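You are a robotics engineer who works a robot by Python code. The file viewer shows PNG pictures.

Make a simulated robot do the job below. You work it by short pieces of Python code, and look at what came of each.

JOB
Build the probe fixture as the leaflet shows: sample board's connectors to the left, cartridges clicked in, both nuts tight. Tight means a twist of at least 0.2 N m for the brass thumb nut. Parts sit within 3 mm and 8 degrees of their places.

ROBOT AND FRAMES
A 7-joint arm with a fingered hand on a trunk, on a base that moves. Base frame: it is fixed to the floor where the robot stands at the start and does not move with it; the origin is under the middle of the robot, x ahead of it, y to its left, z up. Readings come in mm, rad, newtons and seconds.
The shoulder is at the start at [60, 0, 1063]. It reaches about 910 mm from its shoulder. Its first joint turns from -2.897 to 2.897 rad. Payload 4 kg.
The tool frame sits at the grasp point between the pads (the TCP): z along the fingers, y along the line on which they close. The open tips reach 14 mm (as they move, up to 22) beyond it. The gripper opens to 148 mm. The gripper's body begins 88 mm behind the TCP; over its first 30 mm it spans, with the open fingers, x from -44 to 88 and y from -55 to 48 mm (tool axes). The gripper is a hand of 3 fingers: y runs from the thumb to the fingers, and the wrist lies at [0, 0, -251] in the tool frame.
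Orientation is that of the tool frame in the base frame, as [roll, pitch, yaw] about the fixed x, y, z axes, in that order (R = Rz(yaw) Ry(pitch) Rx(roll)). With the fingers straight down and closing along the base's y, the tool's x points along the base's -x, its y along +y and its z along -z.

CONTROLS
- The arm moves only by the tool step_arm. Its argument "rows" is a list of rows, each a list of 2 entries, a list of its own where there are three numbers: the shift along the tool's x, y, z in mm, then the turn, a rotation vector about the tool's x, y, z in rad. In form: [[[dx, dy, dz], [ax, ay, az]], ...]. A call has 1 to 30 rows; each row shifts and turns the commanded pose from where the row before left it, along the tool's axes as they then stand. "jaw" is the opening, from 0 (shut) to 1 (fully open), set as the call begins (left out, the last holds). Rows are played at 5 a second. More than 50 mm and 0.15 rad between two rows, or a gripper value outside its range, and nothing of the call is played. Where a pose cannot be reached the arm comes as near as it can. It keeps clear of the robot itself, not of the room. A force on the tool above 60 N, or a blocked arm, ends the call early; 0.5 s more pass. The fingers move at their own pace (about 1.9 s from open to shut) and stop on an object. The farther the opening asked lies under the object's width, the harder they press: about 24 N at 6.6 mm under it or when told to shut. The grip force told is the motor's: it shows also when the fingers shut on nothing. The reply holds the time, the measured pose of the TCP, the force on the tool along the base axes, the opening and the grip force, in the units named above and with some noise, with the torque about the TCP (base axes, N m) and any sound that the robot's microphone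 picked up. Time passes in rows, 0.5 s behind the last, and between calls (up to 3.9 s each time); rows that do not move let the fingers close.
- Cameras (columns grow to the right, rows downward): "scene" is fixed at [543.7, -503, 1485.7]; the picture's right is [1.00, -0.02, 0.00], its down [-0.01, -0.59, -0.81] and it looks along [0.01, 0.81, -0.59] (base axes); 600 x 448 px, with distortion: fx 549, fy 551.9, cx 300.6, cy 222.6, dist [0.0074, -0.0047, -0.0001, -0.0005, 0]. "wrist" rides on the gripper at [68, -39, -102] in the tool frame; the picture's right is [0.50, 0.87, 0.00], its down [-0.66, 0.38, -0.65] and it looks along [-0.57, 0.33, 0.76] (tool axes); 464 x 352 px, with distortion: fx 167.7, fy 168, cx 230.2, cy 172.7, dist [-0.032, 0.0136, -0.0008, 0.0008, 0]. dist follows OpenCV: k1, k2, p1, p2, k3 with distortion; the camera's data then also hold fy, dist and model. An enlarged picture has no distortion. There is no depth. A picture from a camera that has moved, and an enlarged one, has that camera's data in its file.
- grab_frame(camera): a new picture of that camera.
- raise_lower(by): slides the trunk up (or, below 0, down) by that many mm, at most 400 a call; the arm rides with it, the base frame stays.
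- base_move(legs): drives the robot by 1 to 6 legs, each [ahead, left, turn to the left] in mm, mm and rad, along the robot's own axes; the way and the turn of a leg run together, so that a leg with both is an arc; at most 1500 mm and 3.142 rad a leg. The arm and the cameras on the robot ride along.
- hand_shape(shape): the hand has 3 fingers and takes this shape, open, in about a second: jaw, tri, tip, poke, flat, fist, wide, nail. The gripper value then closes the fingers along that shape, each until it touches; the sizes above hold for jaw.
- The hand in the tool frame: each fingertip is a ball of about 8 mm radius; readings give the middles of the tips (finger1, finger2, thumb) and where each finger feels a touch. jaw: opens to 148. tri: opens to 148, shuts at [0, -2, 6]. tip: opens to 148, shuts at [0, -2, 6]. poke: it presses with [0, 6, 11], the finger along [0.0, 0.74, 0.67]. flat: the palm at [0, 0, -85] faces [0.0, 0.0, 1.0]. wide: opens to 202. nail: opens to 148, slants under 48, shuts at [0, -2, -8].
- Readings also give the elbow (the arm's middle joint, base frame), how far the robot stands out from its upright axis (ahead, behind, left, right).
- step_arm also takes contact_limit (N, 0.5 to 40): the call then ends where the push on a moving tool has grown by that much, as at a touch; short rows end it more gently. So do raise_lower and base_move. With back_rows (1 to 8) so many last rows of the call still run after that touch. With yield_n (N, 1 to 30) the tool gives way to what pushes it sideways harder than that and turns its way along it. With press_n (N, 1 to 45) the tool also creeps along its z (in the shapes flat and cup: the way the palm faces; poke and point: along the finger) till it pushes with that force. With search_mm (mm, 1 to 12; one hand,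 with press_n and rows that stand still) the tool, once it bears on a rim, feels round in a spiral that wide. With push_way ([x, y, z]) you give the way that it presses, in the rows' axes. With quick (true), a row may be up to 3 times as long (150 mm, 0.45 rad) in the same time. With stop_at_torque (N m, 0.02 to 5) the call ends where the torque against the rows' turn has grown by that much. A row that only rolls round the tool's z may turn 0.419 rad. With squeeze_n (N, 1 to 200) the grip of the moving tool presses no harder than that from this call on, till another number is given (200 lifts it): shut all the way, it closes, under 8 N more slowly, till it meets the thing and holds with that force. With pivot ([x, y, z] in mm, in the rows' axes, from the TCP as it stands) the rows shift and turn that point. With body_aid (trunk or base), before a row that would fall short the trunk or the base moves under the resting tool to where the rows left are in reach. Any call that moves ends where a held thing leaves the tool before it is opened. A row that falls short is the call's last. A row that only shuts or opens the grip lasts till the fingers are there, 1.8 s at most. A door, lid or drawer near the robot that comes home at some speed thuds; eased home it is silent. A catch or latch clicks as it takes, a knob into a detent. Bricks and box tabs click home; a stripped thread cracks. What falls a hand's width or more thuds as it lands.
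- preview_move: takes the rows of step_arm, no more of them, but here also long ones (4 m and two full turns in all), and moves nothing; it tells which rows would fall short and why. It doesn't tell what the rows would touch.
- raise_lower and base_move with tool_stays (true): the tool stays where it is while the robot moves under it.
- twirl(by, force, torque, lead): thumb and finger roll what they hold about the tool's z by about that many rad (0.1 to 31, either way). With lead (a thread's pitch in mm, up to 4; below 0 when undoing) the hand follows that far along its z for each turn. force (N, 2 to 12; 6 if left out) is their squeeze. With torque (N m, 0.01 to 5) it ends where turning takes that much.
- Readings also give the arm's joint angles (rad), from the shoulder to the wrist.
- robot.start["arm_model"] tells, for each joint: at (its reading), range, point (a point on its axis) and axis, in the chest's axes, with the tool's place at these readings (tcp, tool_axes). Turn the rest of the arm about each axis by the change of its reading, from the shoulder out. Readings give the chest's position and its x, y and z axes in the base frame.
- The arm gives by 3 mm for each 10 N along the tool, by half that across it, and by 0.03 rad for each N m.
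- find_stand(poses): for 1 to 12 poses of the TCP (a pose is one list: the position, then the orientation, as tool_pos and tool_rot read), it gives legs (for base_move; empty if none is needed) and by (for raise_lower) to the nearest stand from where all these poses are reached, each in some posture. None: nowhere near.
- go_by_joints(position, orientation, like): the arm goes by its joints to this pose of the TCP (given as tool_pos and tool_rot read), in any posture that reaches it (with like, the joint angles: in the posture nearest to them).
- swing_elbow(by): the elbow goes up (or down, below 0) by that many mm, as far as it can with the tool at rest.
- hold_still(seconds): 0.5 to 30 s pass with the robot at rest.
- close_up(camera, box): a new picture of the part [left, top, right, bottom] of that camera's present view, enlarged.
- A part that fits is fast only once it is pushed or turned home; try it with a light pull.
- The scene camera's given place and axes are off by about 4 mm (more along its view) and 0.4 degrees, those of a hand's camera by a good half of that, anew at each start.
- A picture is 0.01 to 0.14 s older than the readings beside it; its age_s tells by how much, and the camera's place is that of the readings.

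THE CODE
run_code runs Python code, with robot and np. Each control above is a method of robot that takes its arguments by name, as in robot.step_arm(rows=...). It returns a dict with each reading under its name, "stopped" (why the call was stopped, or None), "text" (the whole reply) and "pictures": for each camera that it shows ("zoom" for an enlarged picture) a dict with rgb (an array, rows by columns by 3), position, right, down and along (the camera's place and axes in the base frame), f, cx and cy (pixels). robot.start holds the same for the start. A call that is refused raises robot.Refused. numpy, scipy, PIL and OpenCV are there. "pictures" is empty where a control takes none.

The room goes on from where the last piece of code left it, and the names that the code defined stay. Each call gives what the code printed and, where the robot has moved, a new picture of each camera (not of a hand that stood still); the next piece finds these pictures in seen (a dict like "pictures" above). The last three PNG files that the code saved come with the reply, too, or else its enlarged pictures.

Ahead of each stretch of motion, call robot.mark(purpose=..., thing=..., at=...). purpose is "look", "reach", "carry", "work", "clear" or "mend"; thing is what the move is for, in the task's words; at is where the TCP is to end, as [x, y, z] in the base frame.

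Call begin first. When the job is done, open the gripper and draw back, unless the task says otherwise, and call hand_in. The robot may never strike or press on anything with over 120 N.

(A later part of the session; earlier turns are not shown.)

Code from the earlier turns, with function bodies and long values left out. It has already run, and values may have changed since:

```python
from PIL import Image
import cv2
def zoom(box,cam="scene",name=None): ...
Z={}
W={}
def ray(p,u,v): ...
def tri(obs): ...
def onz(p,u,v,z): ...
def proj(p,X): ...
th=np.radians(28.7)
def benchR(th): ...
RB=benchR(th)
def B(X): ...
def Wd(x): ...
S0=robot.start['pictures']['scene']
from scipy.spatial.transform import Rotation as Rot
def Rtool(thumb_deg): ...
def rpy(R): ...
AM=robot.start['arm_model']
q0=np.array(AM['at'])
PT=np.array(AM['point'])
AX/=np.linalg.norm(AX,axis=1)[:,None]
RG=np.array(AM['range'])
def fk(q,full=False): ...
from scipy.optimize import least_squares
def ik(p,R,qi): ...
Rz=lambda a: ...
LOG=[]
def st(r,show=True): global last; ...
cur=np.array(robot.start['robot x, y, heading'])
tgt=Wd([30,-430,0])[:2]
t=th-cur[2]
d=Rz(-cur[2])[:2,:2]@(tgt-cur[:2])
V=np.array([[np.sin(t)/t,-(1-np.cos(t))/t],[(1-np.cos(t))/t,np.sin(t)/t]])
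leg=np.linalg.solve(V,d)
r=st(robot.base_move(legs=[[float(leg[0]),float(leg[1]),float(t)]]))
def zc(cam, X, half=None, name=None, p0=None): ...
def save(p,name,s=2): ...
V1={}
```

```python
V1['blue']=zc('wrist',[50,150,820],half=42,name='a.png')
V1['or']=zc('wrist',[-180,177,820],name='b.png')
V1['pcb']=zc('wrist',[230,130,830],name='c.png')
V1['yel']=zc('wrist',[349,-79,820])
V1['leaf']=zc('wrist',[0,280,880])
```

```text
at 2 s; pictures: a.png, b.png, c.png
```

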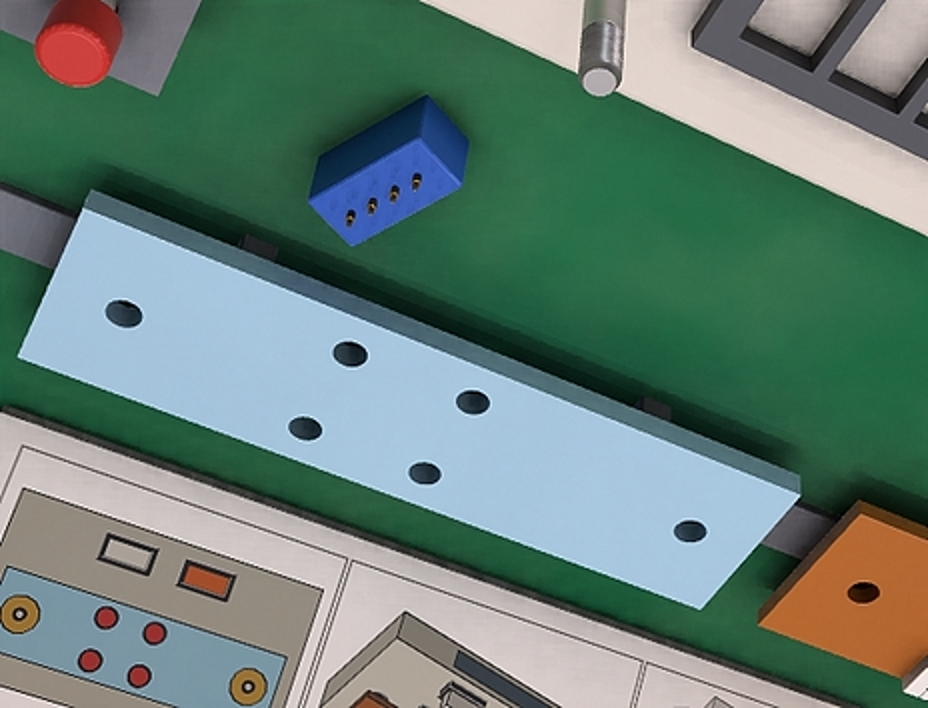

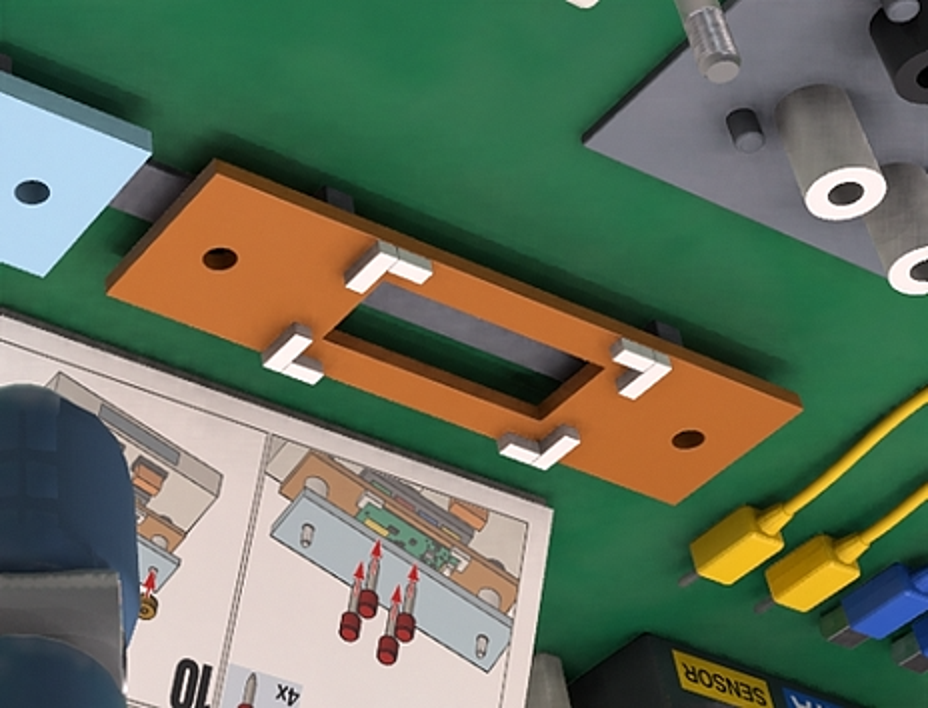

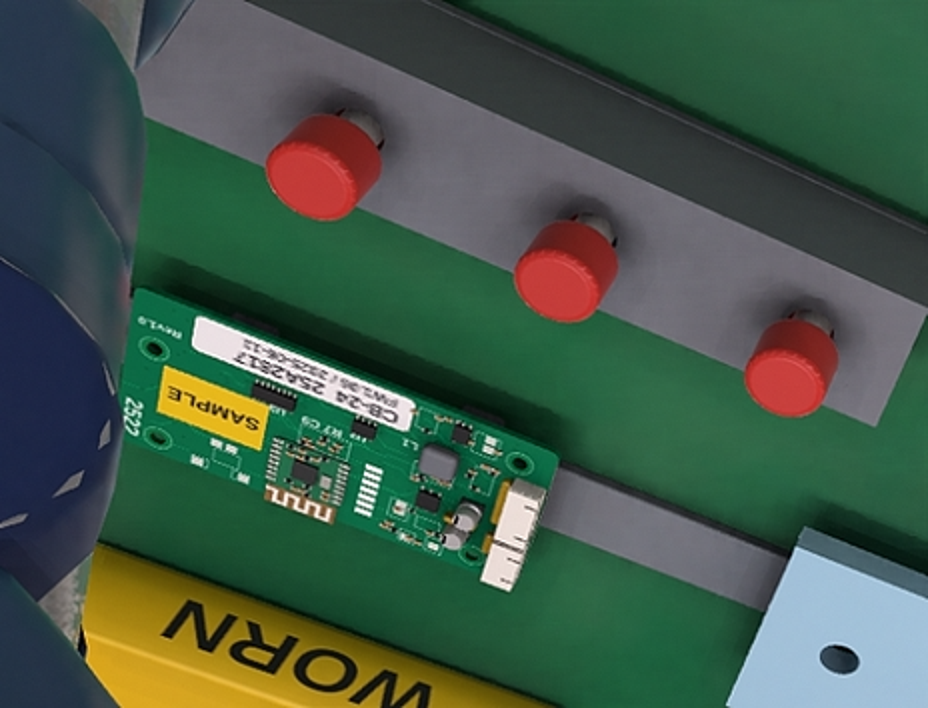

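```python
lib = r'''
from scipy.ndimage import map_coordinates, gaussian_filter
from scipy.optimize import least_squares
P={};SIG={};P0={}
def par(name,val,sig):
    P[name]=np.atleast_1d(np.array(val,float)).copy();P0[name]=P[name].copy();SIG[name]=np.ones(len(P[name]))*np.array(sig,float)
def rv(v):
    return cv2.Rodrigues(np.array(v,float))[0]
def campose(p,Q=None):
    Q=Q or P
    Rn=np.stack([p['right'],p['down'],p['along']],1).astype(float)
    if '_Rn' not in p:
        U,_,Vt=np.linalg.svd(Rn);p['_Rn']=U@Vt
    Rn=p['_Rn'];e=Q[p['cam']]
    pos=np.array(p['position'],float)+Rn@e[:3];R=Rn@rv(e[3:]/1000)
    k='n%.1f'%p['t']
    if p['cam']=='wrist' and k in Q:
        pos=pos+Q[k][:3];R=rv(Q[k][3:]/1000)@R
    return B(pos),RB.T@R
def prj(p,X,Q=None,cp=None):
    c,R=cp or campose(p,Q);Y=(np.atleast_2d(X)-c)@R
    x=Y[:,0]/Y[:,2];y=Y[:,1]/Y[:,2]
    if p.get('dist') is not None:
        k1,k2,p1,p2,k3=p['dist'];r2=x*x+y*y;k=1+k1*r2+k2*r2**2+k3*r2**3
        x,y=x*k+2*p1*x*y+p2*(r2+2*x*x),y*k+p1*(r2+2*y*y)+2*p2*x*y
    return np.stack([p['cx']+p['f']*x,p['cy']+p.get('fy',p['f'])*y],1)
def bray(p,u,v,s=1):
    u=(u+.5)/s-.5;v=(v+.5)/s-.5
    c,R=campose(p);d=R@np.array([(u-p['cx'])/p['f'],(v-p['cy'])/p.get('fy',p['f']),1]);return c,d/np.linalg.norm(d)
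def bz(p,u,v,z,s=1):
    c,d=bray(p,u,v,s);return c+d*(z-c[2])/d[2]
def btri(obs):
    A=np.zeros((3,3));b=np.zeros(3);rs=[]
    for o in obs:
        c,d=bray(*o);M=np.eye(3)-np.outer(d,d);A+=M;b+=M@c;rs.append((c,M))
    X=np.linalg.solve(A,b);return X,np.array([np.linalg.norm(M@(X-c)) for c,M in rs])
def seg(a,b,n=8,m=0.12):
    a=np.array(a,float);b=np.array(b,float);t=np.linspace(m,1-m,n)[:,None]
    d=(b-a)/np.linalg.norm(b-a);return np.hstack([a+t*(b-a),np.tile(d,(n,1))])
def rect(x,y,L,Wi,z,n=8,m=0.12,sides=(0,1,2,3)):
    c=[(x-L/2,y-Wi/2,z),(x+L/2,y-Wi/2,z),(x+L/2,y+Wi/2,z),(x-L/2,y+Wi/2,z)]
    return np.vstack([seg(c[i],c[(i+1)%4],n,m) for i in sides])
def circ(x,y,r,z,n=20,a0=0,a1=2*np.pi):
    a=a0+(np.arange(n)+.5)/n*(a1-a0)
    return np.stack([x+r*np.cos(a),y+r*np.sin(a),z+0*a,-np.sin(a),np.cos(a),0*a],1)
def cylsil(x,y,r,z0,z1,c,n=8):
    a=np.arctan2(c[1]-y,c[0]-x);b=np.arccos(min(1,r/np.hypot(c[1]-y,c[0]-x)))
    return np.vstack([seg((x+r*np.cos(a+s*b),y+r*np.sin(a+s*b),z0),(x+r*np.cos(a+s*b),y+r*np.sin(a+s*b),z1),n) for s in (1,-1)])
def front(x,y,r,z,c,n=10,w=1.2):
    a=np.arctan2(c[1]-y,c[0]-x);return circ(x,y,r,z,n,a-w,a+w)
def xf(E,R,t):
    return np.hstack([E[:,:3]@R.T+t,E[:,3:]@R.T])
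def RZ(deg):
    a=np.radians(deg);return np.array([[np.cos(a),-np.sin(a),0],[np.sin(a),np.cos(a),0],[0,0,1.]])
def boxE(L,Wi,z0,z1,c,bottom=True,vert=True,n=8):
    # c: camera in the box's axes; returns edges and a mask of those that show
    cs=np.array([(-L/2,-Wi/2),(L/2,-Wi/2),(L/2,Wi/2),(-L/2,Wi/2)]);vis=[c[1]<-Wi/2-8,c[0]>L/2+8,c[1]>Wi/2+8,c[0]<-L/2-8]
    E=[rect(0,0,L,Wi,z1,n)];M=[np.ones(4*n,bool)]
    E.append(rect(0,0,L,Wi,z0,n));M.append(np.repeat(vis,n)&bottom)
    for i in range(4):
        E.append(seg((*cs[i],z0),(*cs[i],z1),5,0.15));M.append(np.full(5,bool(vis[i] or vis[i-1]) and vert))
    return np.vstack(E),np.concatenate(M)
def measure(p,E,rad,minG=4):
    if '_g' not in p: p['_g']=[gaussian_filter(np.sqrt(p['rgb'][...,i].astype(float)+4)*16,0.7) for i in range(3)]
    uv=prj(p,E[:,:3]);t=prj(p,E[:,:3]+0.1*E[:,3:])-uv;t/=np.linalg.norm(t,axis=1)[:,None]+1e-12;nn=np.stack([-t[:,1],t[:,0]],1)
    s=np.arange(-rad-1,rad+1.01,0.25);H,Wp=p['rgb'].shape[:2];G=0
    for g in p['_g']:
        pr=0
        for o in (-1.5,0,1.5):
            q=uv[:,None]+o*t[:,None]+s[None,:,None]*nn[:,None]
            pr=pr+map_coordinates(g,[q[...,1],q[...,0]],order=1,mode='nearest')/3
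        G=G+(pr[:,4:]-pr[:,:-4])**2
    G=np.sqrt(G/3);s=s[2:-2]
    pk=(G[:,1:-1]>=G[:,:-2])&(G[:,1:-1]>=G[:,2:]);sc=np.where(pk,G[:,1:-1]*np.exp(-0.5*(s[1:-1]/(0.8*rad))**2),0);i=sc.argmax(1)+1
    k=np.arange(len(i));w=np.zeros(len(i));off=np.zeros(len(i))
    for j in range(-3,4):
        ii=np.clip(i+j,0,len(s)-1);ww=np.maximum(G[k,ii]-0.6*G[k,i],0);w+=ww;off+=ww*s[ii]
    off/=w+1e-9
    ok=(sc.max(1)>minG)&(uv[:,0]>3)&(uv[:,0]<Wp-4)&(uv[:,1]>3)&(uv[:,1]<H-4)
    return uv+off[:,None]*nn,nn,ok
def _ev(m,Q,c):
    E=m(Q,c)
    return E if isinstance(E,tuple) else (E,np.ones(len(E),bool))
def fit(items,free,rads=(6,3,2),sig=1.0,pts=(),verbose=True,extra=None):
    # items: (picture, model); pts: (picture, function of the parameters, pixel)
    sizes=[len(P[k]) for k in free];ix=np.cumsum([0]+sizes)
    def unpack(x):
        Q=dict(P)
        for j,k in enumerate(free):Q[k]=x[ix[j]:ix[j+1]]
        return Q
    x0=np.concatenate([P0[k] for k in free]);sg=np.concatenate([SIG[k] for k in free])
    for rad in rads:
        ms=[]
        for p,m in items:
            E,M=_ev(m,P,campose(p)[0]);uv,nn,ok=measure(p,E,rad);ok&=M
            if p.get('mask') is not None:
                H,Wp=p['mask'].shape;ok&=~p['mask'][np.clip(uv[:,1].astype(int),0,H-1),np.clip(uv[:,0].astype(int),0,Wp-1)]
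            ms.append((uv[ok],nn[ok],ok))
        def res(x):
            Q=unpack(x);out=[];cps={}
            for (p,m),(uv,nn,ok) in zip(items,ms):
                if not ok.any(): continue
                if id(p) not in cps: cps[id(p)]=campose(p,Q)
                cp=cps[id(p)];E,_=_ev(m,Q,cp[0]);out.append(((prj(p,E[ok,:3],cp=cp)-uv)*nn).sum(1)/sig)
            for p,fn,uv in pts: out.append((prj(p,fn(Q),Q)[0]-uv)/sig)
            return np.concatenate(out)
        x=np.concatenate([P[k] for k in free])
        for it in range(3):
            r=res(x);J=np.stack([(res(x+1e-3*np.eye(len(x))[j])-r)/1e-3 for j in range(len(x))],1)
            dx=np.zeros(len(x))
            for k2 in range(6):
                rr=r+J@dx;w=1/(1+(rr*sig/max(0.7,rad/3))**2) if k2 or it else np.ones(len(r))*0.5
                A=(J*w[:,None]).T@J+np.diag(1/sg**2);b=-(J*w[:,None]).T@r-(x-x0)/sg**2
                dx=np.linalg.solve(A,b)
            x=x+dx
            if np.abs(dx).max()<0.3: break
        Q=unpack(x)
        for k in free:P[k]=Q[k].copy()
    r=res(x)*sig;sd=np.sqrt(np.diag(np.linalg.inv(A)))
    if verbose:
        print('n',len(r),'median px',round(float(np.median(np.abs(r))),2))
        for j,k in enumerate(free):print(' ',k,P[k],'+-',sd[ix[j]:ix[j+1]])
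def draw(p,ms,name=None,s=2):
    im=cv2.resize(p['rgb'],None,fx=s,fy=s,interpolation=cv2.INTER_CUBIC)
    for m in ms:
        E,M=_ev(m,P,campose(p)[0])
        for u,v in prj(p,E[M,:3]):
            if abs(u)<3000 and abs(v)<3000: cv2.circle(im,(int(round(((u+.5)*s-.5)*8)),int(round(((v+.5)*s-.5)*8))),10,(255,0,255),-1,cv2.LINE_AA,3)
    if name: Image.fromarray(im).save(name)
    return im
def montage(ims,name,cols=2):
    h=max(i.shape[0] for i in ims);w=max(i.shape[1] for i in ims);rows=-(-len(ims)//cols);M=np.zeros((h*rows,w*cols,3),np.uint8)
    for k,i in enumerate(ims):M[k//cols*h:k//cols*h+i.shape[0],k%cols*w:k%cols*w+i.shape[1]]=i
    Image.fromarray(M).save(name)
'''
open('lib.py','w').write(lib);exec(lib)
par('scene',np.zeros(6),[3,3,5,5,5,5]);par('wrist',np.zeros(6),[1.7,1.7,2.5,3,3,3])
for p in Z.values(): p['cam']='scene';p['t']=0.
for p in W.values(): p['cam']='wrist';p['t']=0.
par('n0.0',np.zeros(6),[.3,.3,.3,.8,.8,.8]);par('n2.3',np.zeros(6),[.3,.3,.3,.8,.8,.8])
S1={}
S1['fix']=zc('scene',[0,-20,845],name='a.png')
S1['postR']=zc('scene',[85,0,865])
S1['postL']=zc('scene',[-85,0,865])
for n,o in dict(postRtop=[(Z['g'],411,172),(W['a'],140,313),(V1['fix'],104,441,2)],postLtop=[(Z['h'],497,220),(V1['sp'],151,364,2)],
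  fFL=[(Z['g'],226,158),(W['a'],346,183),(V1['fix'],637,431,2)],fFR=[(Z['g'],325,262),(W['a'],174,182),(V1['fix'],295,251,2)],
  holeR=[(Z['j'],454,334),(W['c'],150,119),(V1['blue'],124,313,2)],holeL=[(Z['j'],133,68),(W['c'],327,120),(V1['blue'],689,531,2)],
  orR=[(Z['i'],364,290),(W['a'],297,320),(V1['or'],219,258,2)],orL=[(Z['i'],119,87),(V1['or'],688,439,2)],
  nut2=[(Z['h'],243,356),(V1['sp'],507,85,2)],nut1=[(Z['h'],119,275),(V1['sp'],773,153,2)],
  bs1=[(Z['h'],324,191),(V1['sp'],503,410,2)],bs2=[(Z['h'],393,239),(V1['sp'],366,369,2)],ws1=[(Z['h'],450,132),(V1['sp'],356,561,2)],ws2=[(Z['h'],476,189),(V1['sp'],275,485,2)],
  r2=[(Z['l'],438,396),(V1['mod'],76,250,2)],r1=[(Z['l'],397,354),(V1['mod'],181,298,2)],pr2=[(Z['l'],200,349),(V1['mod'],388,95,2)],cal2=[(Z['l'],79,268),(V1['mod'],648,164,2)],
  p1=[(Z['n'],200,102),(V1['pcb'],784,381,2)]).items():
    print(n,*btri(o))
```

```text
postRtop [ 87.04  -0.44 911.3 ] [0.42 1.21 0.86]
postLtop [-72.15  -7.33 920.91] [0.89 0.89]
fFL [-49.19 -28.   841.47] [0.9  1.54 1.77]
fFR [ 54.46 -27.05 841.8 ] [0.26 0.21 0.22]
holeR [133.9  179.55 822.83] [2.09 2.27 0.26]
holeL [-35.25 177.65 823.86] [0.96 1.66 0.85]
orR [-95.7  177.74 821.36] [0.96 1.72 1.13]
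orL [-268.64  178.68  819.14] [1.39 1.39]
nut2 [-160.73  -58.7   832.69] [0.39 0.39]
nut1 [-225.18  -76.69  835.62] [0.88 0.88]
bs1 [-221.93    4.34  848.98] [0.33 0.33]
bs2 [-189.54   15.13  842.4 ] [0.9 0.9]
ws1 [-224.21   57.83  857.01] [1.2 1.2]
ws2 [-191.49   50.82  851.53] [1.07 1.07]
r2 [282.67 -33.97 820.66] [1.66 1.66]
r1 [265.67 -35.11 820.58] [1.13 1.13]
pr2 [242.05 -82.72 825.65] [0.88 0.88]
cal2 [202.22 -95.18 826.08] [0.91 0.91]
p1 [170.47  84.97 852.73] [0.29 0.29]
at 2 s; pictures: a.png
```

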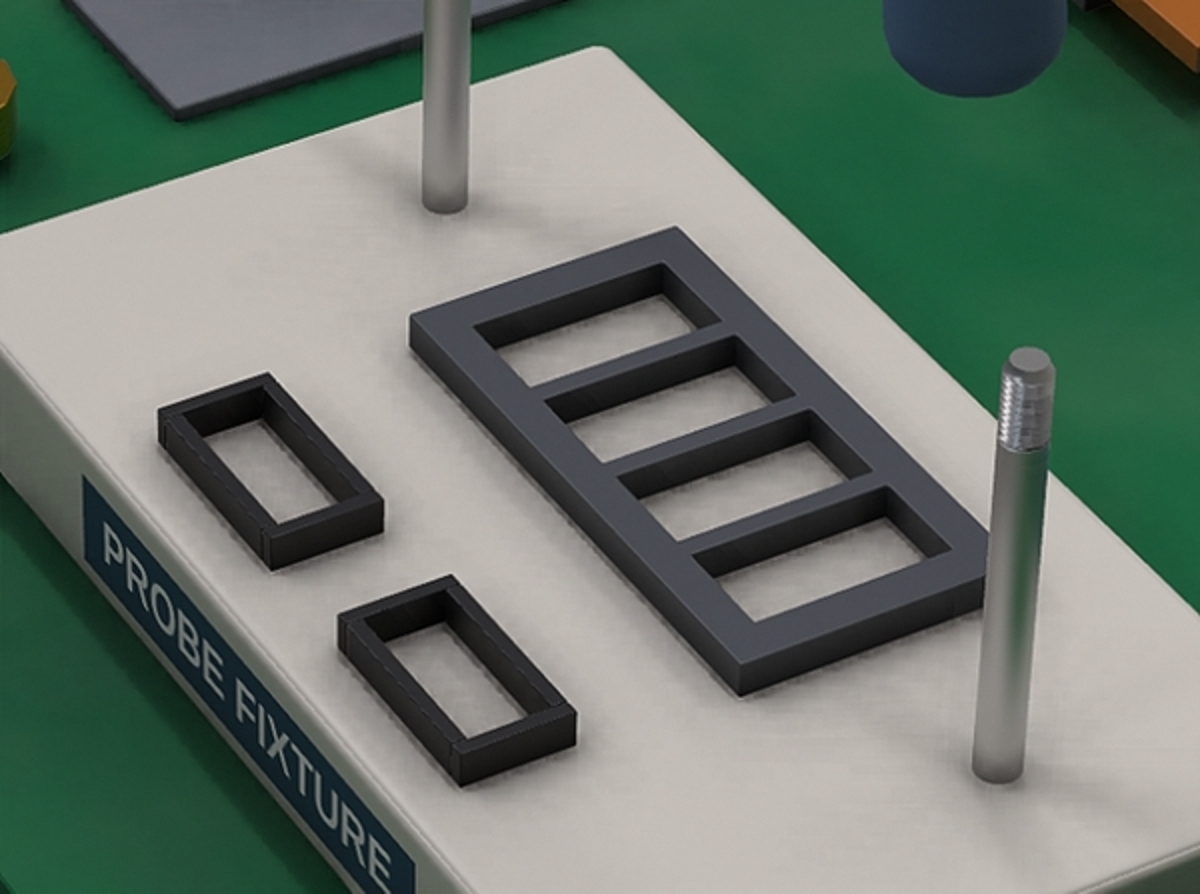

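```python
par('fx',[1,-1,0],[10,10,3]);par('zb',833,10);par('zt',805,10)
par('fr',[104,50,7],3);par('sl',[22,18,36],2);par('so',[30,-62,37,20,31,14,7],3);par('post',[85,4,78],[3,1,3]);par('base',[228,131,-18],4)
def FX(Q): return RZ(Q['fx'][2]),np.array([Q['fx'][0],Q['fx'][1],Q['zb'][0]])
def fxp(Q,v): R,t=FX(Q);return R@np.array(v,float)+t
def m_fix(Q,c):
    R,t=FX(Q);cl=R.T@(c-t);Es=[];Ms=[]
    def add(E,M=None,off=(0,0,0)):
        Es.append(E+np.r_[off,0,0,0]);Ms.append(np.ones(len(E),bool) if M is None else M)
    L,Wi,h=Q['fr'];add(*boxE(L,Wi,0,h,cl,n=12))
    for i in range(4): add(rect((i-1.5)*Q['sl'][0],0,Q['sl'][1],Q['sl'][2],h,5,0.2))
    x,y,Lo,Wo,Li,Wn,hs=Q['so']
    for s in (-1,1):
        o=np.array([s*x,y,0]);E,M=boxE(Lo,Wo,0,hs,cl-o,n=6);add(E,M,o);add(rect(s*x,y,Li,Wn,hs,5,0.2))
    return xf(np.vstack(Es),R,t),np.concatenate(Ms)
def m_post(s,z0=4,z1=62):
    def m(Q,c):
        R,t=FX(Q);cl=R.T@(c-t);x,r,h=Q['post']
        return xf(np.vstack([cylsil(s*x,0,r,z0,z1,cl,10),circ(s*x,0,Q['ptop'][0],h,8)]+([front(s*x,0,r,0,cl,5)] if z0<5 else [])),R,t)
    return m
par('ptop',3,1)
def m_base(Q,c):
    R,t=FX(Q);L,Wi,yc=Q['base'];return xf(rect(0,yc,L,Wi,0,14),R,t)
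# plates
par('bp',[51,177,0,824],[10,10,3,5]);par('bpd',[210,56,8,4.5],[4,3,2,1]);par('bph',[0,34,-13,13,4.3],[4,4,3,3,1])
par('op',[-180,177,0,821],[10,10,3,5]);par('opd',[210,56,6,4.5],[4,3,2,1]);par('opw',[78,28],5)
def PL(v): return RZ(v[2]),np.array([v[0],v[1],v[3]])
def pp(Q,k,v): R,t=PL(Q[k]);return R@np.array(v,float)+t
def m_plate(k,key=None):
    def m(Q,c):
        R,t=PL(Q[key or k]);L,Wi,h,r=Q[k+'d'];E,M=boxE(L,Wi,-h,0,R.T@(c-t),n=12,vert=False)
        Es=[E]+[circ(s*Q['post'][0],0,r,0,12) for s in (-1,1)]
        if k=='bp': Es+=[circ(x,y,Q['bph'][4],0,12) for x in Q['bph'][:2] for y in Q['bph'][2:4]]
        else: Es+=[rect(0,0,*Q['opw'],0,6,0.2)]
        E=np.vstack(Es);return xf(E,R,t),np.r_[M,np.ones(len(E)-len(M),bool)]
    return m
par('cd',[35,17,18],2);par('md',[31,13.5,22],2)
for k,v in dict(cal=[192,-83,-28],prog=[254.5,-72,25],red=[275,-20,92],green=[155,-5,75],yel=[349,-79,-45],blue=[93,108,60]).items(): par(k,v,[10,10,20])
def m_blk(k):
    def m(Q,c):
        L,Wi,h=Q['md'] if k in('cal','prog') else Q['cd'];R=RZ(Q[k][2]);t=np.array([Q[k][0],Q[k][1],Q['zt'][0]])
        E,M=boxE(L,Wi,0,h,R.T@(c-t),n=6);return xf(E,R,t),M
    return m
def bp_(Q,k,sx,sy,sz=1):
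    L,Wi,h=Q['md'] if k in('cal','prog') else Q['cd'];return RZ(Q[k][2])@np.array([sx*L/2,sy*Wi/2,sz*h])+np.array([Q[k][0],Q[k][1],Q['zt'][0]])
h2=lambda u,v:np.array([(u+.5)/2-.5,(v+.5)/2-.5]);h1=lambda u,v:np.array([u,v],float)
fr=lambda sx,sy:(lambda Q:fxp(Q,[sx*Q['fr'][0]/2,sy*Q['fr'][1]/2,Q['fr'][2]]))
so=lambda s,sx,sy:(lambda Q:fxp(Q,[s*Q['so'][0]+sx*Q['so'][2]/2,Q['so'][1]+sy*Q['so'][3]/2,Q['so'][6]]))
pt=lambda s:(lambda Q:fxp(Q,[s*Q['post'][0],0,Q['post'][2]]))
ph=lambda k,s:(lambda Q:pp(Q,k,[s*Q['post'][0],0,0]))
bk=lambda k,*a:(lambda Q:bp_(Q,k,*a))
pts=[(S1['fix'],fr(-1,-1),h2(410,315)),(S1['fix'],fr(1,-1),h2(742,662)),(S1['fix'],fr(-1,1),h2(677,227)),(S1['fix'],pt(1),h2(1029,359)),
(S1['fix'],so(-1,-1,-1),h2(158,410)),(S1['fix'],so(-1,1,1),h2(383,499)),(S1['fix'],so(1,-1,-1),h2(338,614)),(S1['fix'],so(1,1,1),h2(577,710)),
(V1['fix'],fr(-1,-1),h2(637,431)),(V1['fix'],fr(1,-1),h2(295,251)),(V1['fix'],fr(1,1),h2(187,411)),(V1['fix'],fr(-1,1),h2(515,570)),(V1['fix'],pt(1),h2(104,441)),(V1['sp'],pt(-1),h2(151,364)),(Z['h'],pt(-1),h1(497,220)),
(V1['fix'],so(1,1,1),h2(369,156)),(V1['fix'],so(1,-1,1),h2(506,233)),(V1['fix'],so(-1,-1,1),h2(706,344)),
(W['a'],fr(-1,-1),h1(346,183)),(W['a'],fr(1,-1),h1(174,182)),(W['a'],pt(1),h1(140,313)),
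(Z['j'],ph('bp',1),h1(454,334)),(W['c'],ph('bp',1),h1(150,119)),(V1['blue'],ph('bp',1),h2(124,313)),(Z['j'],ph('bp',-1),h1(133,68)),(W['c'],ph('bp',-1),h1(327,120)),(V1['blue'],ph('bp',-1),h2(689,531)),
(Z['i'],ph('op',1),h1(364,290)),(W['a'],ph('op',1),h1(297,320)),(V1['or'],ph('op',1),h2(219,258)),(Z['i'],ph('op',-1),h1(119,87)),(V1['or'],ph('op',-1),h2(688,439)),
(Z['l'],bk('red',-1,-1),h1(438,396)),(Z['l'],bk('red',-1,1),h1(397,354)),(Z['l'],bk('red',1,-1),h1(541,342)),(Z['l'],bk('red',-1,-1,0),h1(433,444)),(V1['mod'],bk('red',-1,-1),h2(76,250)),(V1['mod'],bk('red',1,1),h2(147,490)),
(Z['l'],bk('prog',-1,-1),h1(200,349)),(Z['l'],bk('prog',1,1),h1(329,371)),(V1['mod'],bk('prog',-1,-1),h2(388,95)),(V1['mod'],bk('prog',1,1),h2(208,178)),
(Z['l'],bk('cal',1,-1),h1(79,268)),(Z['l'],bk('cal',-1,1),h1(121,183)),(Z['l'],bk('cal',1,-1,0),h1(76,325)),(V1['mod'],bk('cal',1,-1),h2(648,164)),(V1['mod'],bk('cal',-1,1),h2(703,390)),
(Z['l'],bk('green',-1,1),h1(188,49)),(Z['l'],bk('green',1,-1),h1(322,66)),(Z['m'],bk('yel',1,-1),h1(248,317)),(Z['m'],bk('yel',-1,1),h1(382,253)),(Z['m'],bk('yel',-1,-1),h1(320,219)),
(Z['j'],bk('blue',-1,1),h1(137,311)),(Z['j'],bk('blue',1,-1),h1(255,343))]
x=btri([(Z['m'],316,284)]*1+[(W['b'],70,100)]);print(x)
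for k,(p,a,b) in dict(yel=(Z['m'],(296,312),(338,255)),blue=(Z['j'],(165,327),(230,325))).items():
    A,Bq=bz(p,*a,823),bz(p,*b,823);print(k,(A+Bq)/2,np.degrees(np.arctan2(*(Bq-A)[1::-1])))
```

```text
(array([347.03, -76.31, 821.23]), array([1.48, 1.48]))
yel [349.25 -78.31 823.  ] 113.19868047544837
blue [ 92.97 108.96 823.  ] 63.059496195382074
at 2 s; pictures: none, as the robot has not moved
```

```python
par('yel',[349,-78,113],[10,10,20]);par('blue',[93,109,63],[10,10,20])
pts=[q for q in pts if q[0] is not Z['m']]+[(Z['m'],bk('yel',-1,1),h1(248,317)),(Z['m'],bk('yel',1,-1),h1(382,253)),(Z['m'],bk('yel',1,1),h1(320,219))]
BL=['cal','prog','red','green','yel','blue']
free=['scene','wrist','n0.0','n2.3','fx','zb','zt','fr','so','post','bp','op','cd','md']+BL
fit([],free,rads=(6,3),pts=pts,sig=1.5)
```

```text
n 108 median px 0.24
  scene [-0.03  0.26  2.44 -1.77  0.51 -9.36] +- [2.18 2.19 3.62 2.13 2.19 2.71]
  wrist [ 0.03  0.42 -0.02  1.9  -2.59  2.47] +- [1.4  1.34 1.74 2.18 2.09 2.09]
  n0.0 [ 0.02 -0.04 -0.04 -0.29  0.12 -0.2 ] +- [0.3  0.3  0.3  0.76 0.78 0.75]
  n2.3 [-0.04  0.03  0.05  0.18  0.09 -0.05] +- [0.3  0.3  0.3  0.76 0.78 0.77]
  fx [ 3.6  -1.13  0.56] +- [1.55 1.61 0.22]
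  zb [833.31] +- [2.62]
  zt [802.4] +- [2.16]
  fr [102.83  50.94   7.05] +- [0.72 0.58 1.73]
  so [ 29.97 -63.69  38.02  20.3   31.    14.     7.27] +- [0.3  0.45 0.57 0.51 3.   3.   1.74]
  post [84.76  4.   77.71] +- [0.41 1.   1.75]
  bp [ 51.14 178.     0.46 823.12] +- [1.9  2.23 0.32 2.38]
  op [-177.2   175.28    0.47  822.05] +- [2.48 2.46 0.33 2.61]
  cd [35.34 17.08 18.61] +- [0.38 0.33 0.57]
  md [31.28 13.63 22.55] +- [0.85 1.79 0.58]
  cal [192.62 -81.06 -28.36] +- [1.56 1.56 3.35]
  prog [254.35 -69.32  25.03] +- [1.62 1.62 3.38]
  red [274.56 -17.05  93.08] +- [1.69 1.73 0.7 ]
  green [154.66  -3.21  76.25] +- [1.72 1.73 1.44]
  yel [349.01 -75.47 113.76] +- [1.8  1.7  0.92]
  blue [ 91.92 110.02  62.3 ] +- [1.9  2.07 1.69]
at 2 s; pictures: none, as the robot has not moved
```

```python
V1['grn']=zc('wrist',[130,30,820])
MB={k:m_blk(k) for k in BL};mPL,mPR=m_post(-1),m_post(1);mBP,mOP=m_plate('bp'),m_plate('op')
items0=[(S1['fix'],m_fix),(V1['fix'],m_fix),(W['a'],m_fix),(S1['postR'],mPR),(Z['h'],mPL),(V1['fix'],mPR),(V1['sp'],mPL),(W['a'],mPR),(Z['g'],m_base),(V1['fix'],m_base),
(Z['j'],mBP),(V1['blue'],mBP),(W['c'],mBP),(Z['i'],mOP),(V1['or'],mOP)]
items0+=[(Z['l'],MB[k]) for k in('cal','prog','red','green')]+[(V1['mod'],MB[k]) for k in('cal','prog','red')]+[(W['b'],MB[k]) for k in('cal','prog','yel','green')]+[(V1['grn'],MB['green']),(Z['m'],MB['yel']),(V1['yel'],MB['yel']),(Z['j'],MB['blue']),(V1['blue'],MB['blue'])]
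free0=free+['sl','base','ptop','bpd','bph','opd','opw']
import time;t0=time.time()
fit(items0,free0,rads=(5,3,2),sig=1.5);print(time.time()-t0)
draw(S1['fix'],[m_fix,mPR,mPL,m_base],'a.png');draw(V1['fix'],[m_fix,mPR,mPL,m_base],'b.png')
montage([draw(Z['l'],MB.values(),s=1),draw(V1['mod'],MB.values(),s=1),draw(Z['j'],[mBP,MB['blue']],s=1),draw(Z['i'],[mOP],s=1)],'c.png')
```

```text
n 2477 median px 0.15
  scene [ -2.82  -1.76   0.02  -5.16   3.66 -13.5 ] +- [1.78 1.53 2.4  0.86 1.5  1.35]
  wrist [ 0.59  0.98  0.41  3.86 -4.74 -0.16] +- [1.23 1.23 1.59 0.95 1.35 1.49]
  n0.0 [ 0.1  -0.01 -0.18 -0.81 -0.19  0.14] +- [0.29 0.29 0.27 0.66 0.69 0.65]
  n2.3 [-0.09 -0.01  0.19  0.25  0.47 -0.35] +- [0.29 0.29 0.27 0.65 0.71 0.66]
  fx [2.69 0.19 0.63] +- [1.27 1.33 0.11]
  zb [830.7] +- [1.68]
  zt [800.97] +- [1.69]
  fr [103.6   51.69   6.67] +- [0.26 0.18 0.11]
  so [ 29.98 -63.96  38.36  20.53  33.    14.99   6.81] +- [0.08 0.15 0.16 0.13 0.22 0.2  0.12]
  post [85.    3.94 78.29] +- [0.19 0.06 0.24]
  bp [ 50.66 180.53   0.64 820.36] +- [1.52 1.65 0.13 1.73]
  op [-179.58  178.11    0.64  818.04] +- [1.56 1.7  0.14 1.8 ]
  cd [35.76 17.65 18.57] +- [0.11 0.1  0.13]
  md [31.71 13.8  22.98] +- [0.13 0.1  0.17]
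  cal [193.54 -80.73 -28.27] +- [1.39 1.33 0.34]
  prog [255.47 -68.66  26.21] +- [1.48 1.38 0.36]
  red [275.52 -15.88  91.93] +- [1.55 1.46 0.42]
  green [155.51  -2.38  75.79] +- [1.42 1.4  0.42]
  yel [350.04 -74.32 114.34] +- [1.6  1.46 0.3 ]
  blue [ 92.58 111.56  63.22] +- [1.48 1.54 0.52]
  sl [22.98 19.03 36.84] +- [0.08 0.16 0.17]
  base [226.92 133.54 -18.49] +- [0.57 0.4  0.16]
  ptop [2.92] +- [0.12]
  bpd [210.07  57.95   7.9    4.65] +- [0.49 0.26 0.18 0.11]
  bph [  0.36  36.32 -13.72  13.49   4.3 ] +- [0.95 0.95 0.67 0.74 0.86]
  opd [210.19  57.78   5.65   4.69] +- [0.59 0.31 0.19 0.13]
  opw [80.03 30.  ] +- [0.48 0.4 ]
19.927372217178345
at 2 s; pictures: a.png, b.png, c.png
```

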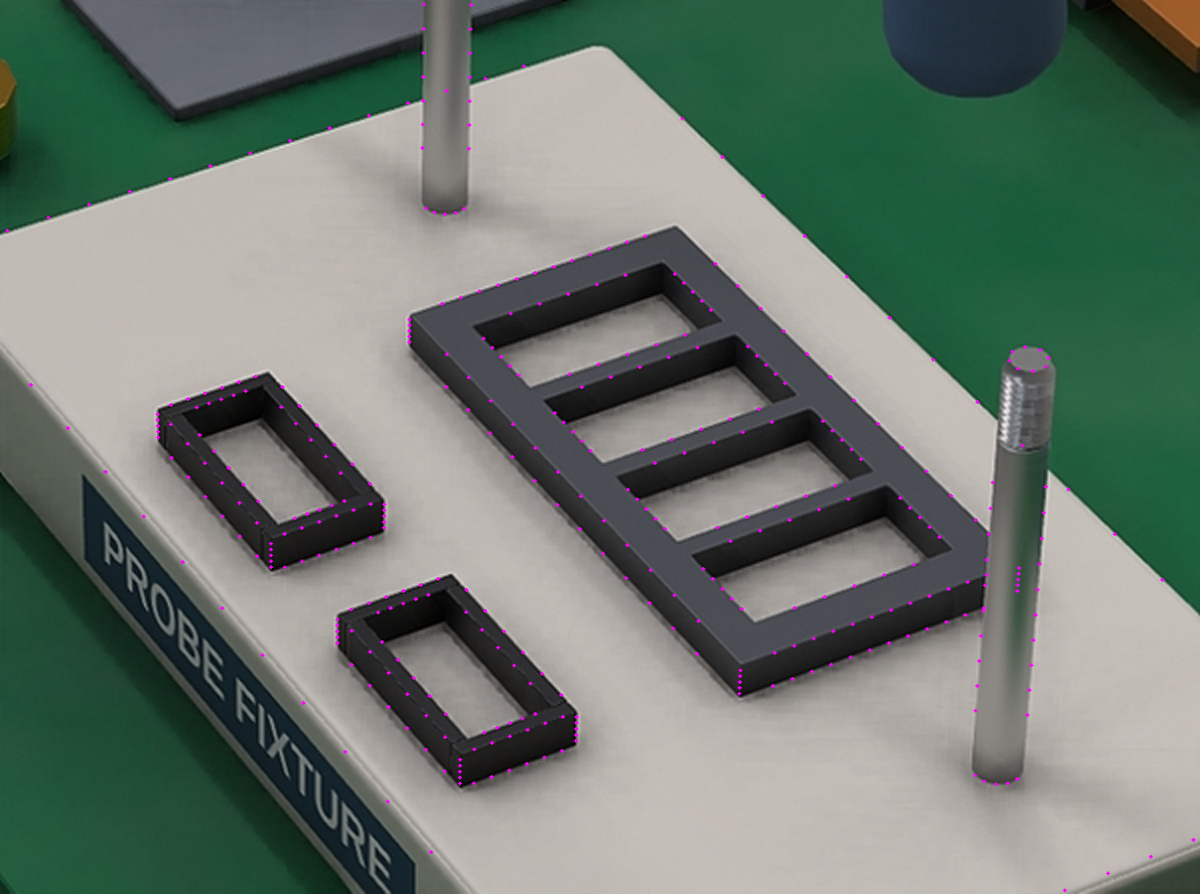

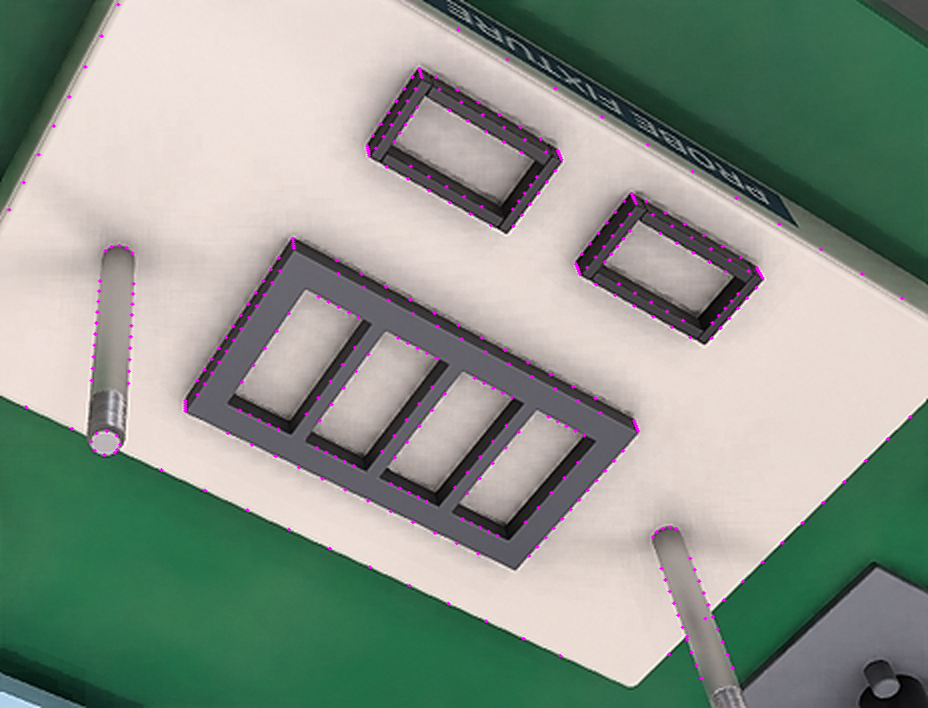

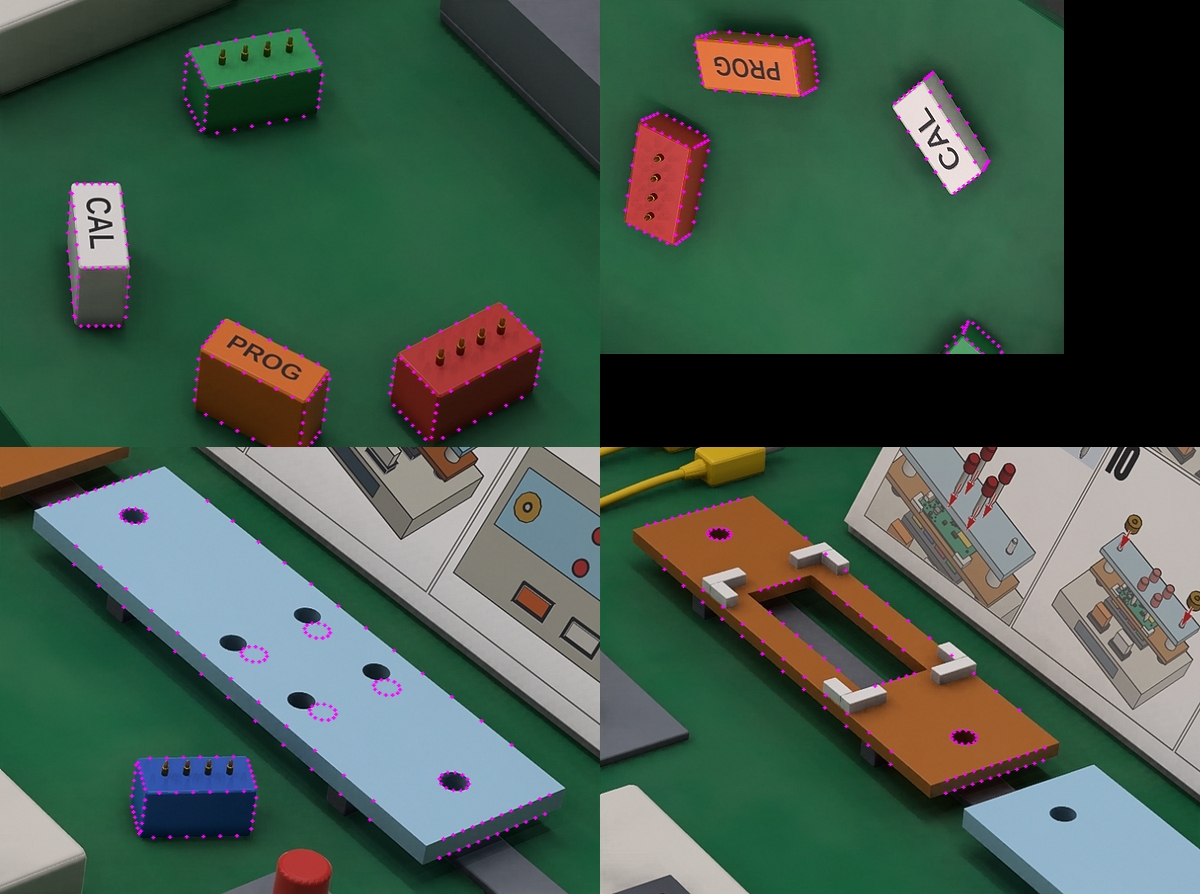

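```python
lib2=r'''
def Rb(s):
    a=np.radians(s[3]);y=-np.array([np.cos(a),np.sin(a),0]);z=np.array([0,0,-1.])
    return rv(np.radians([s[4],s[5],0]))@np.stack([np.cross(y,z),y,z],1)
AZ=[0.]
def toolpose(r=None):
    r=r or last;return B(r['tool_pos']),RB.T@Rot.from_euler('xyz',r['tool_rot']).as_matrix()
def state(r=None):
    p,R=toolpose(r);z=R[:,2];ax=np.cross([0,0,-1.],z);n=np.linalg.norm(ax);w=ax/(n+1e-12)*np.arctan2(n,-z[2])
    y=rv(-w)@R[:,1];a=np.degrees(np.arctan2(-y[1],-y[0]));a+=360*np.round((AZ[0]-a)/360)
    return np.r_[p,a,np.degrees(w[:2])]
def full(s): return np.r_[s,np.zeros(6-len(s))].astype(float)
def plan(ws,v=45,w=7.5,acc=14,rad=30,s0=None,vend=None):
    S=[state() if s0 is None else full(s0)]+[full(x) for x in ws];sc=np.r_[1,1,1,[v/w]*3]
    def dist(d): d=d*sc;return max(np.linalg.norm(d[:3]),np.linalg.norm(d[3:]))
    D=[S[0]]
    for i in range(1,len(S)):
        if i<len(S)-1:
            l0,l1=dist(S[i]-S[i-1]),dist(S[i+1]-S[i]);a=S[i]+(S[i-1]-S[i])*min(rad/max(l0,1e-6),.5);b=S[i]+(S[i+1]-S[i])*min(rad/max(l1,1e-6),.5)
            D+=list(np.linspace(D[-1],a,40)[1:]);D+=[(1-t)**2*a+2*t*(1-t)*S[i]+t*t*b for t in np.linspace(0,1,30)[1:]]
        else: D+=list(np.linspace(D[-1],S[i],40)[1:])
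    D=np.array(D);L=np.r_[0,np.cumsum([dist(d)+1e-9 for d in np.diff(D,axis=0)])]
    g=np.linspace(0,L[-1],2001);m=(g[1:]+g[:-1])/2;vv=np.minimum(v,np.sqrt(2*acc*np.minimum(m,L[-1]-m)));T=np.r_[0,np.cumsum(np.diff(g)/vv)]
    n=max(1,int(np.ceil(T[-1])));l=np.interp(np.linspace(0,T[-1],n+1),T,g)
    return np.stack([np.interp(l,L,D[:,k]) for k in range(6)],1)
def torows(S):
    rows=[]
    for a,b in zip(S[:-1],S[1:]):
        Ra,Rn=Rb(a),Rb(b);rows.append([[round(float(x),3) for x in Ra.T@(b[:3]-a[:3])],[round(float(x),5) for x in Rot.from_matrix(Ra.T@Rn).as_rotvec()]])
    return rows
SKIP=('time','tool_pos','tool_rot','elbow','trunk','robot x','stands out','chest','shape','wrist_force')
def rep(r):
    st(r,False);s=state();AZ[0]=s[3]
    print('t',r['time'],'state',s,'F',RB.T@np.array(r['wrist_force']),'stopped:',r['stopped'])
    print('   '+' | '.join(l for l in r['text'].split('\n') if not l.startswith(SKIP)))
    return r
ZR=[[0,0,0],[0,0,0]]
def go(ws,jaw=None,hold=0,pre=0,pl={},**kw):
    S=plan(ws,**pl);rows=[ZR]*pre+torows(S)+[ZR]*hold
    if jaw is not None: kw['jaw']=float(jaw)/148
    while rows:
        r=robot.step_arm(rows=rows[:30],**kw);rows=rows[30:]
        if r['stopped']: break
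    AZ[0]=S[-1][3] if not r['stopped'] else AZ[0]
    return rep(r)
def still(n=1,jaw=None,**kw):
    if jaw is not None: kw['jaw']=float(jaw)/148
    return rep(robot.step_arm(rows=[ZR]*n,**kw))
def mark(purpose,thing,p): robot.mark(purpose=purpose,thing=thing,at=[round(float(x),1) for x in Wd(np.array(p,float)[:3])])
def U(deg): a=np.radians(deg);return np.array([np.cos(a),np.sin(a),0])
def snap(cam,X,half=None,name=None):
    if cam=='wrist':
        k='n%.1f'%last['time']
        if k not in P: par(k,np.zeros(6),[.25,.25,.25,.8,.8,.8])
        p0=dict(robot.start['pictures']['wrist']);p,R=toolpose();Rw=RB@R
        p0['position']=Wd(p)+Rw@np.array([68,-39,-102.])
        p0['right'],p0['down'],p0['along']=Rw@np.array([.5,.866,0]),Rw@np.array([-.655,.378,-.654]),Rw@np.array([-.566,.327,.757])
    else: p0=S0
    q=zc(cam,X,half,name,p0);q['tp']=toolpose();q['tips']=np.array(last['fingertips']);return q
'''
open('lib2.py','w').write(lib2);exec(lib2)
print(state())
x,y,a=P['prog'];camaz=a-90
g=np.r_[np.array([x,y,0])-15.5*U(camaz),camaz+60];g[2]=P['zt'][0]+23+35+6
print(g)
S=plan([g+[0,0,60,0],g]);print(len(S));print(robot.preview_move(rows=torows(S))['text'])
mark('reach','orange PROG module',g)
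r=go([g+[0,0,60,0],g],jaw=56,pl=dict(rad=60))
```

```text
[ 129.2   -98.44 1079.9     0.27    0.06   -0.03]
[248.62 -54.75 864.97  -3.79]
10
every row is in reach
fingertips at the last pose, as now bent (base frame): [[584.0, 105.0, 859.0], [713.0, 165.0, 859.0], [700.0, 24.0, 859.0]]
t 4.5 state [246.35 -55.64 864.7   -3.69  -0.21   0.28] F [-1.11  0.27 -0.1 ] stopped: None
   ft_torque: [-0.02, -0.03, 0.0] | gripper_width: 55.1 | grip_force: 0.0 | fingertips: [[28.7, 18.2, 5.7], [-29.2, 17.2, 5.9], [0.1, -36.5, 5.5]] | joint angles: [0.361, 0.436, -0.29, 2.091, 0.206, 0.646, -2.295] | joints allow a turn about the tool's z of: [6.109, -1.92]
at 4 s; pictures: scene, wrist
```

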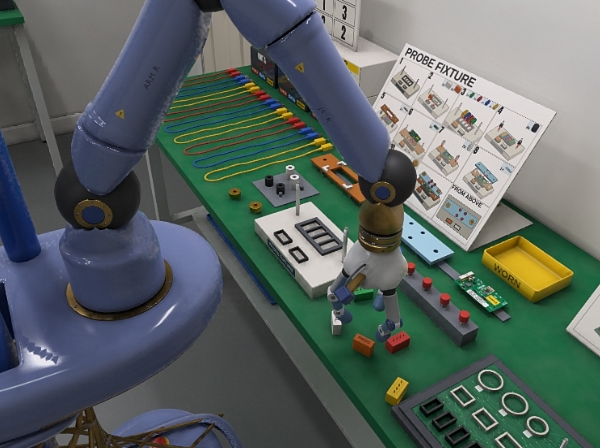

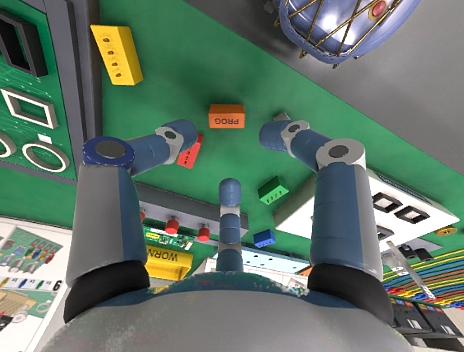

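```python
V2={}
V2['prog']=snap('wrist',[255,-69,815]);V2['yel']=snap('wrist',[350,-74,812],half=45);V2['grn']=snap('wrist',[130,40,815]);V2['fix']=snap('wrist',[0,-50,835])
V2['tips']=zoom([150,100,310,220],'wrist','a.png');save(V2['tips'],'a.png')
S2=snap('scene',[246,-55,885],half=60,name='b.png')
montage([draw(V2[k],list(MB.values())+[m_fix],s=1) for k in ('prog','yel','grn','fix')],'c.png')
```

```text
at 4 s; pictures: a.png, b.png, c.png
```

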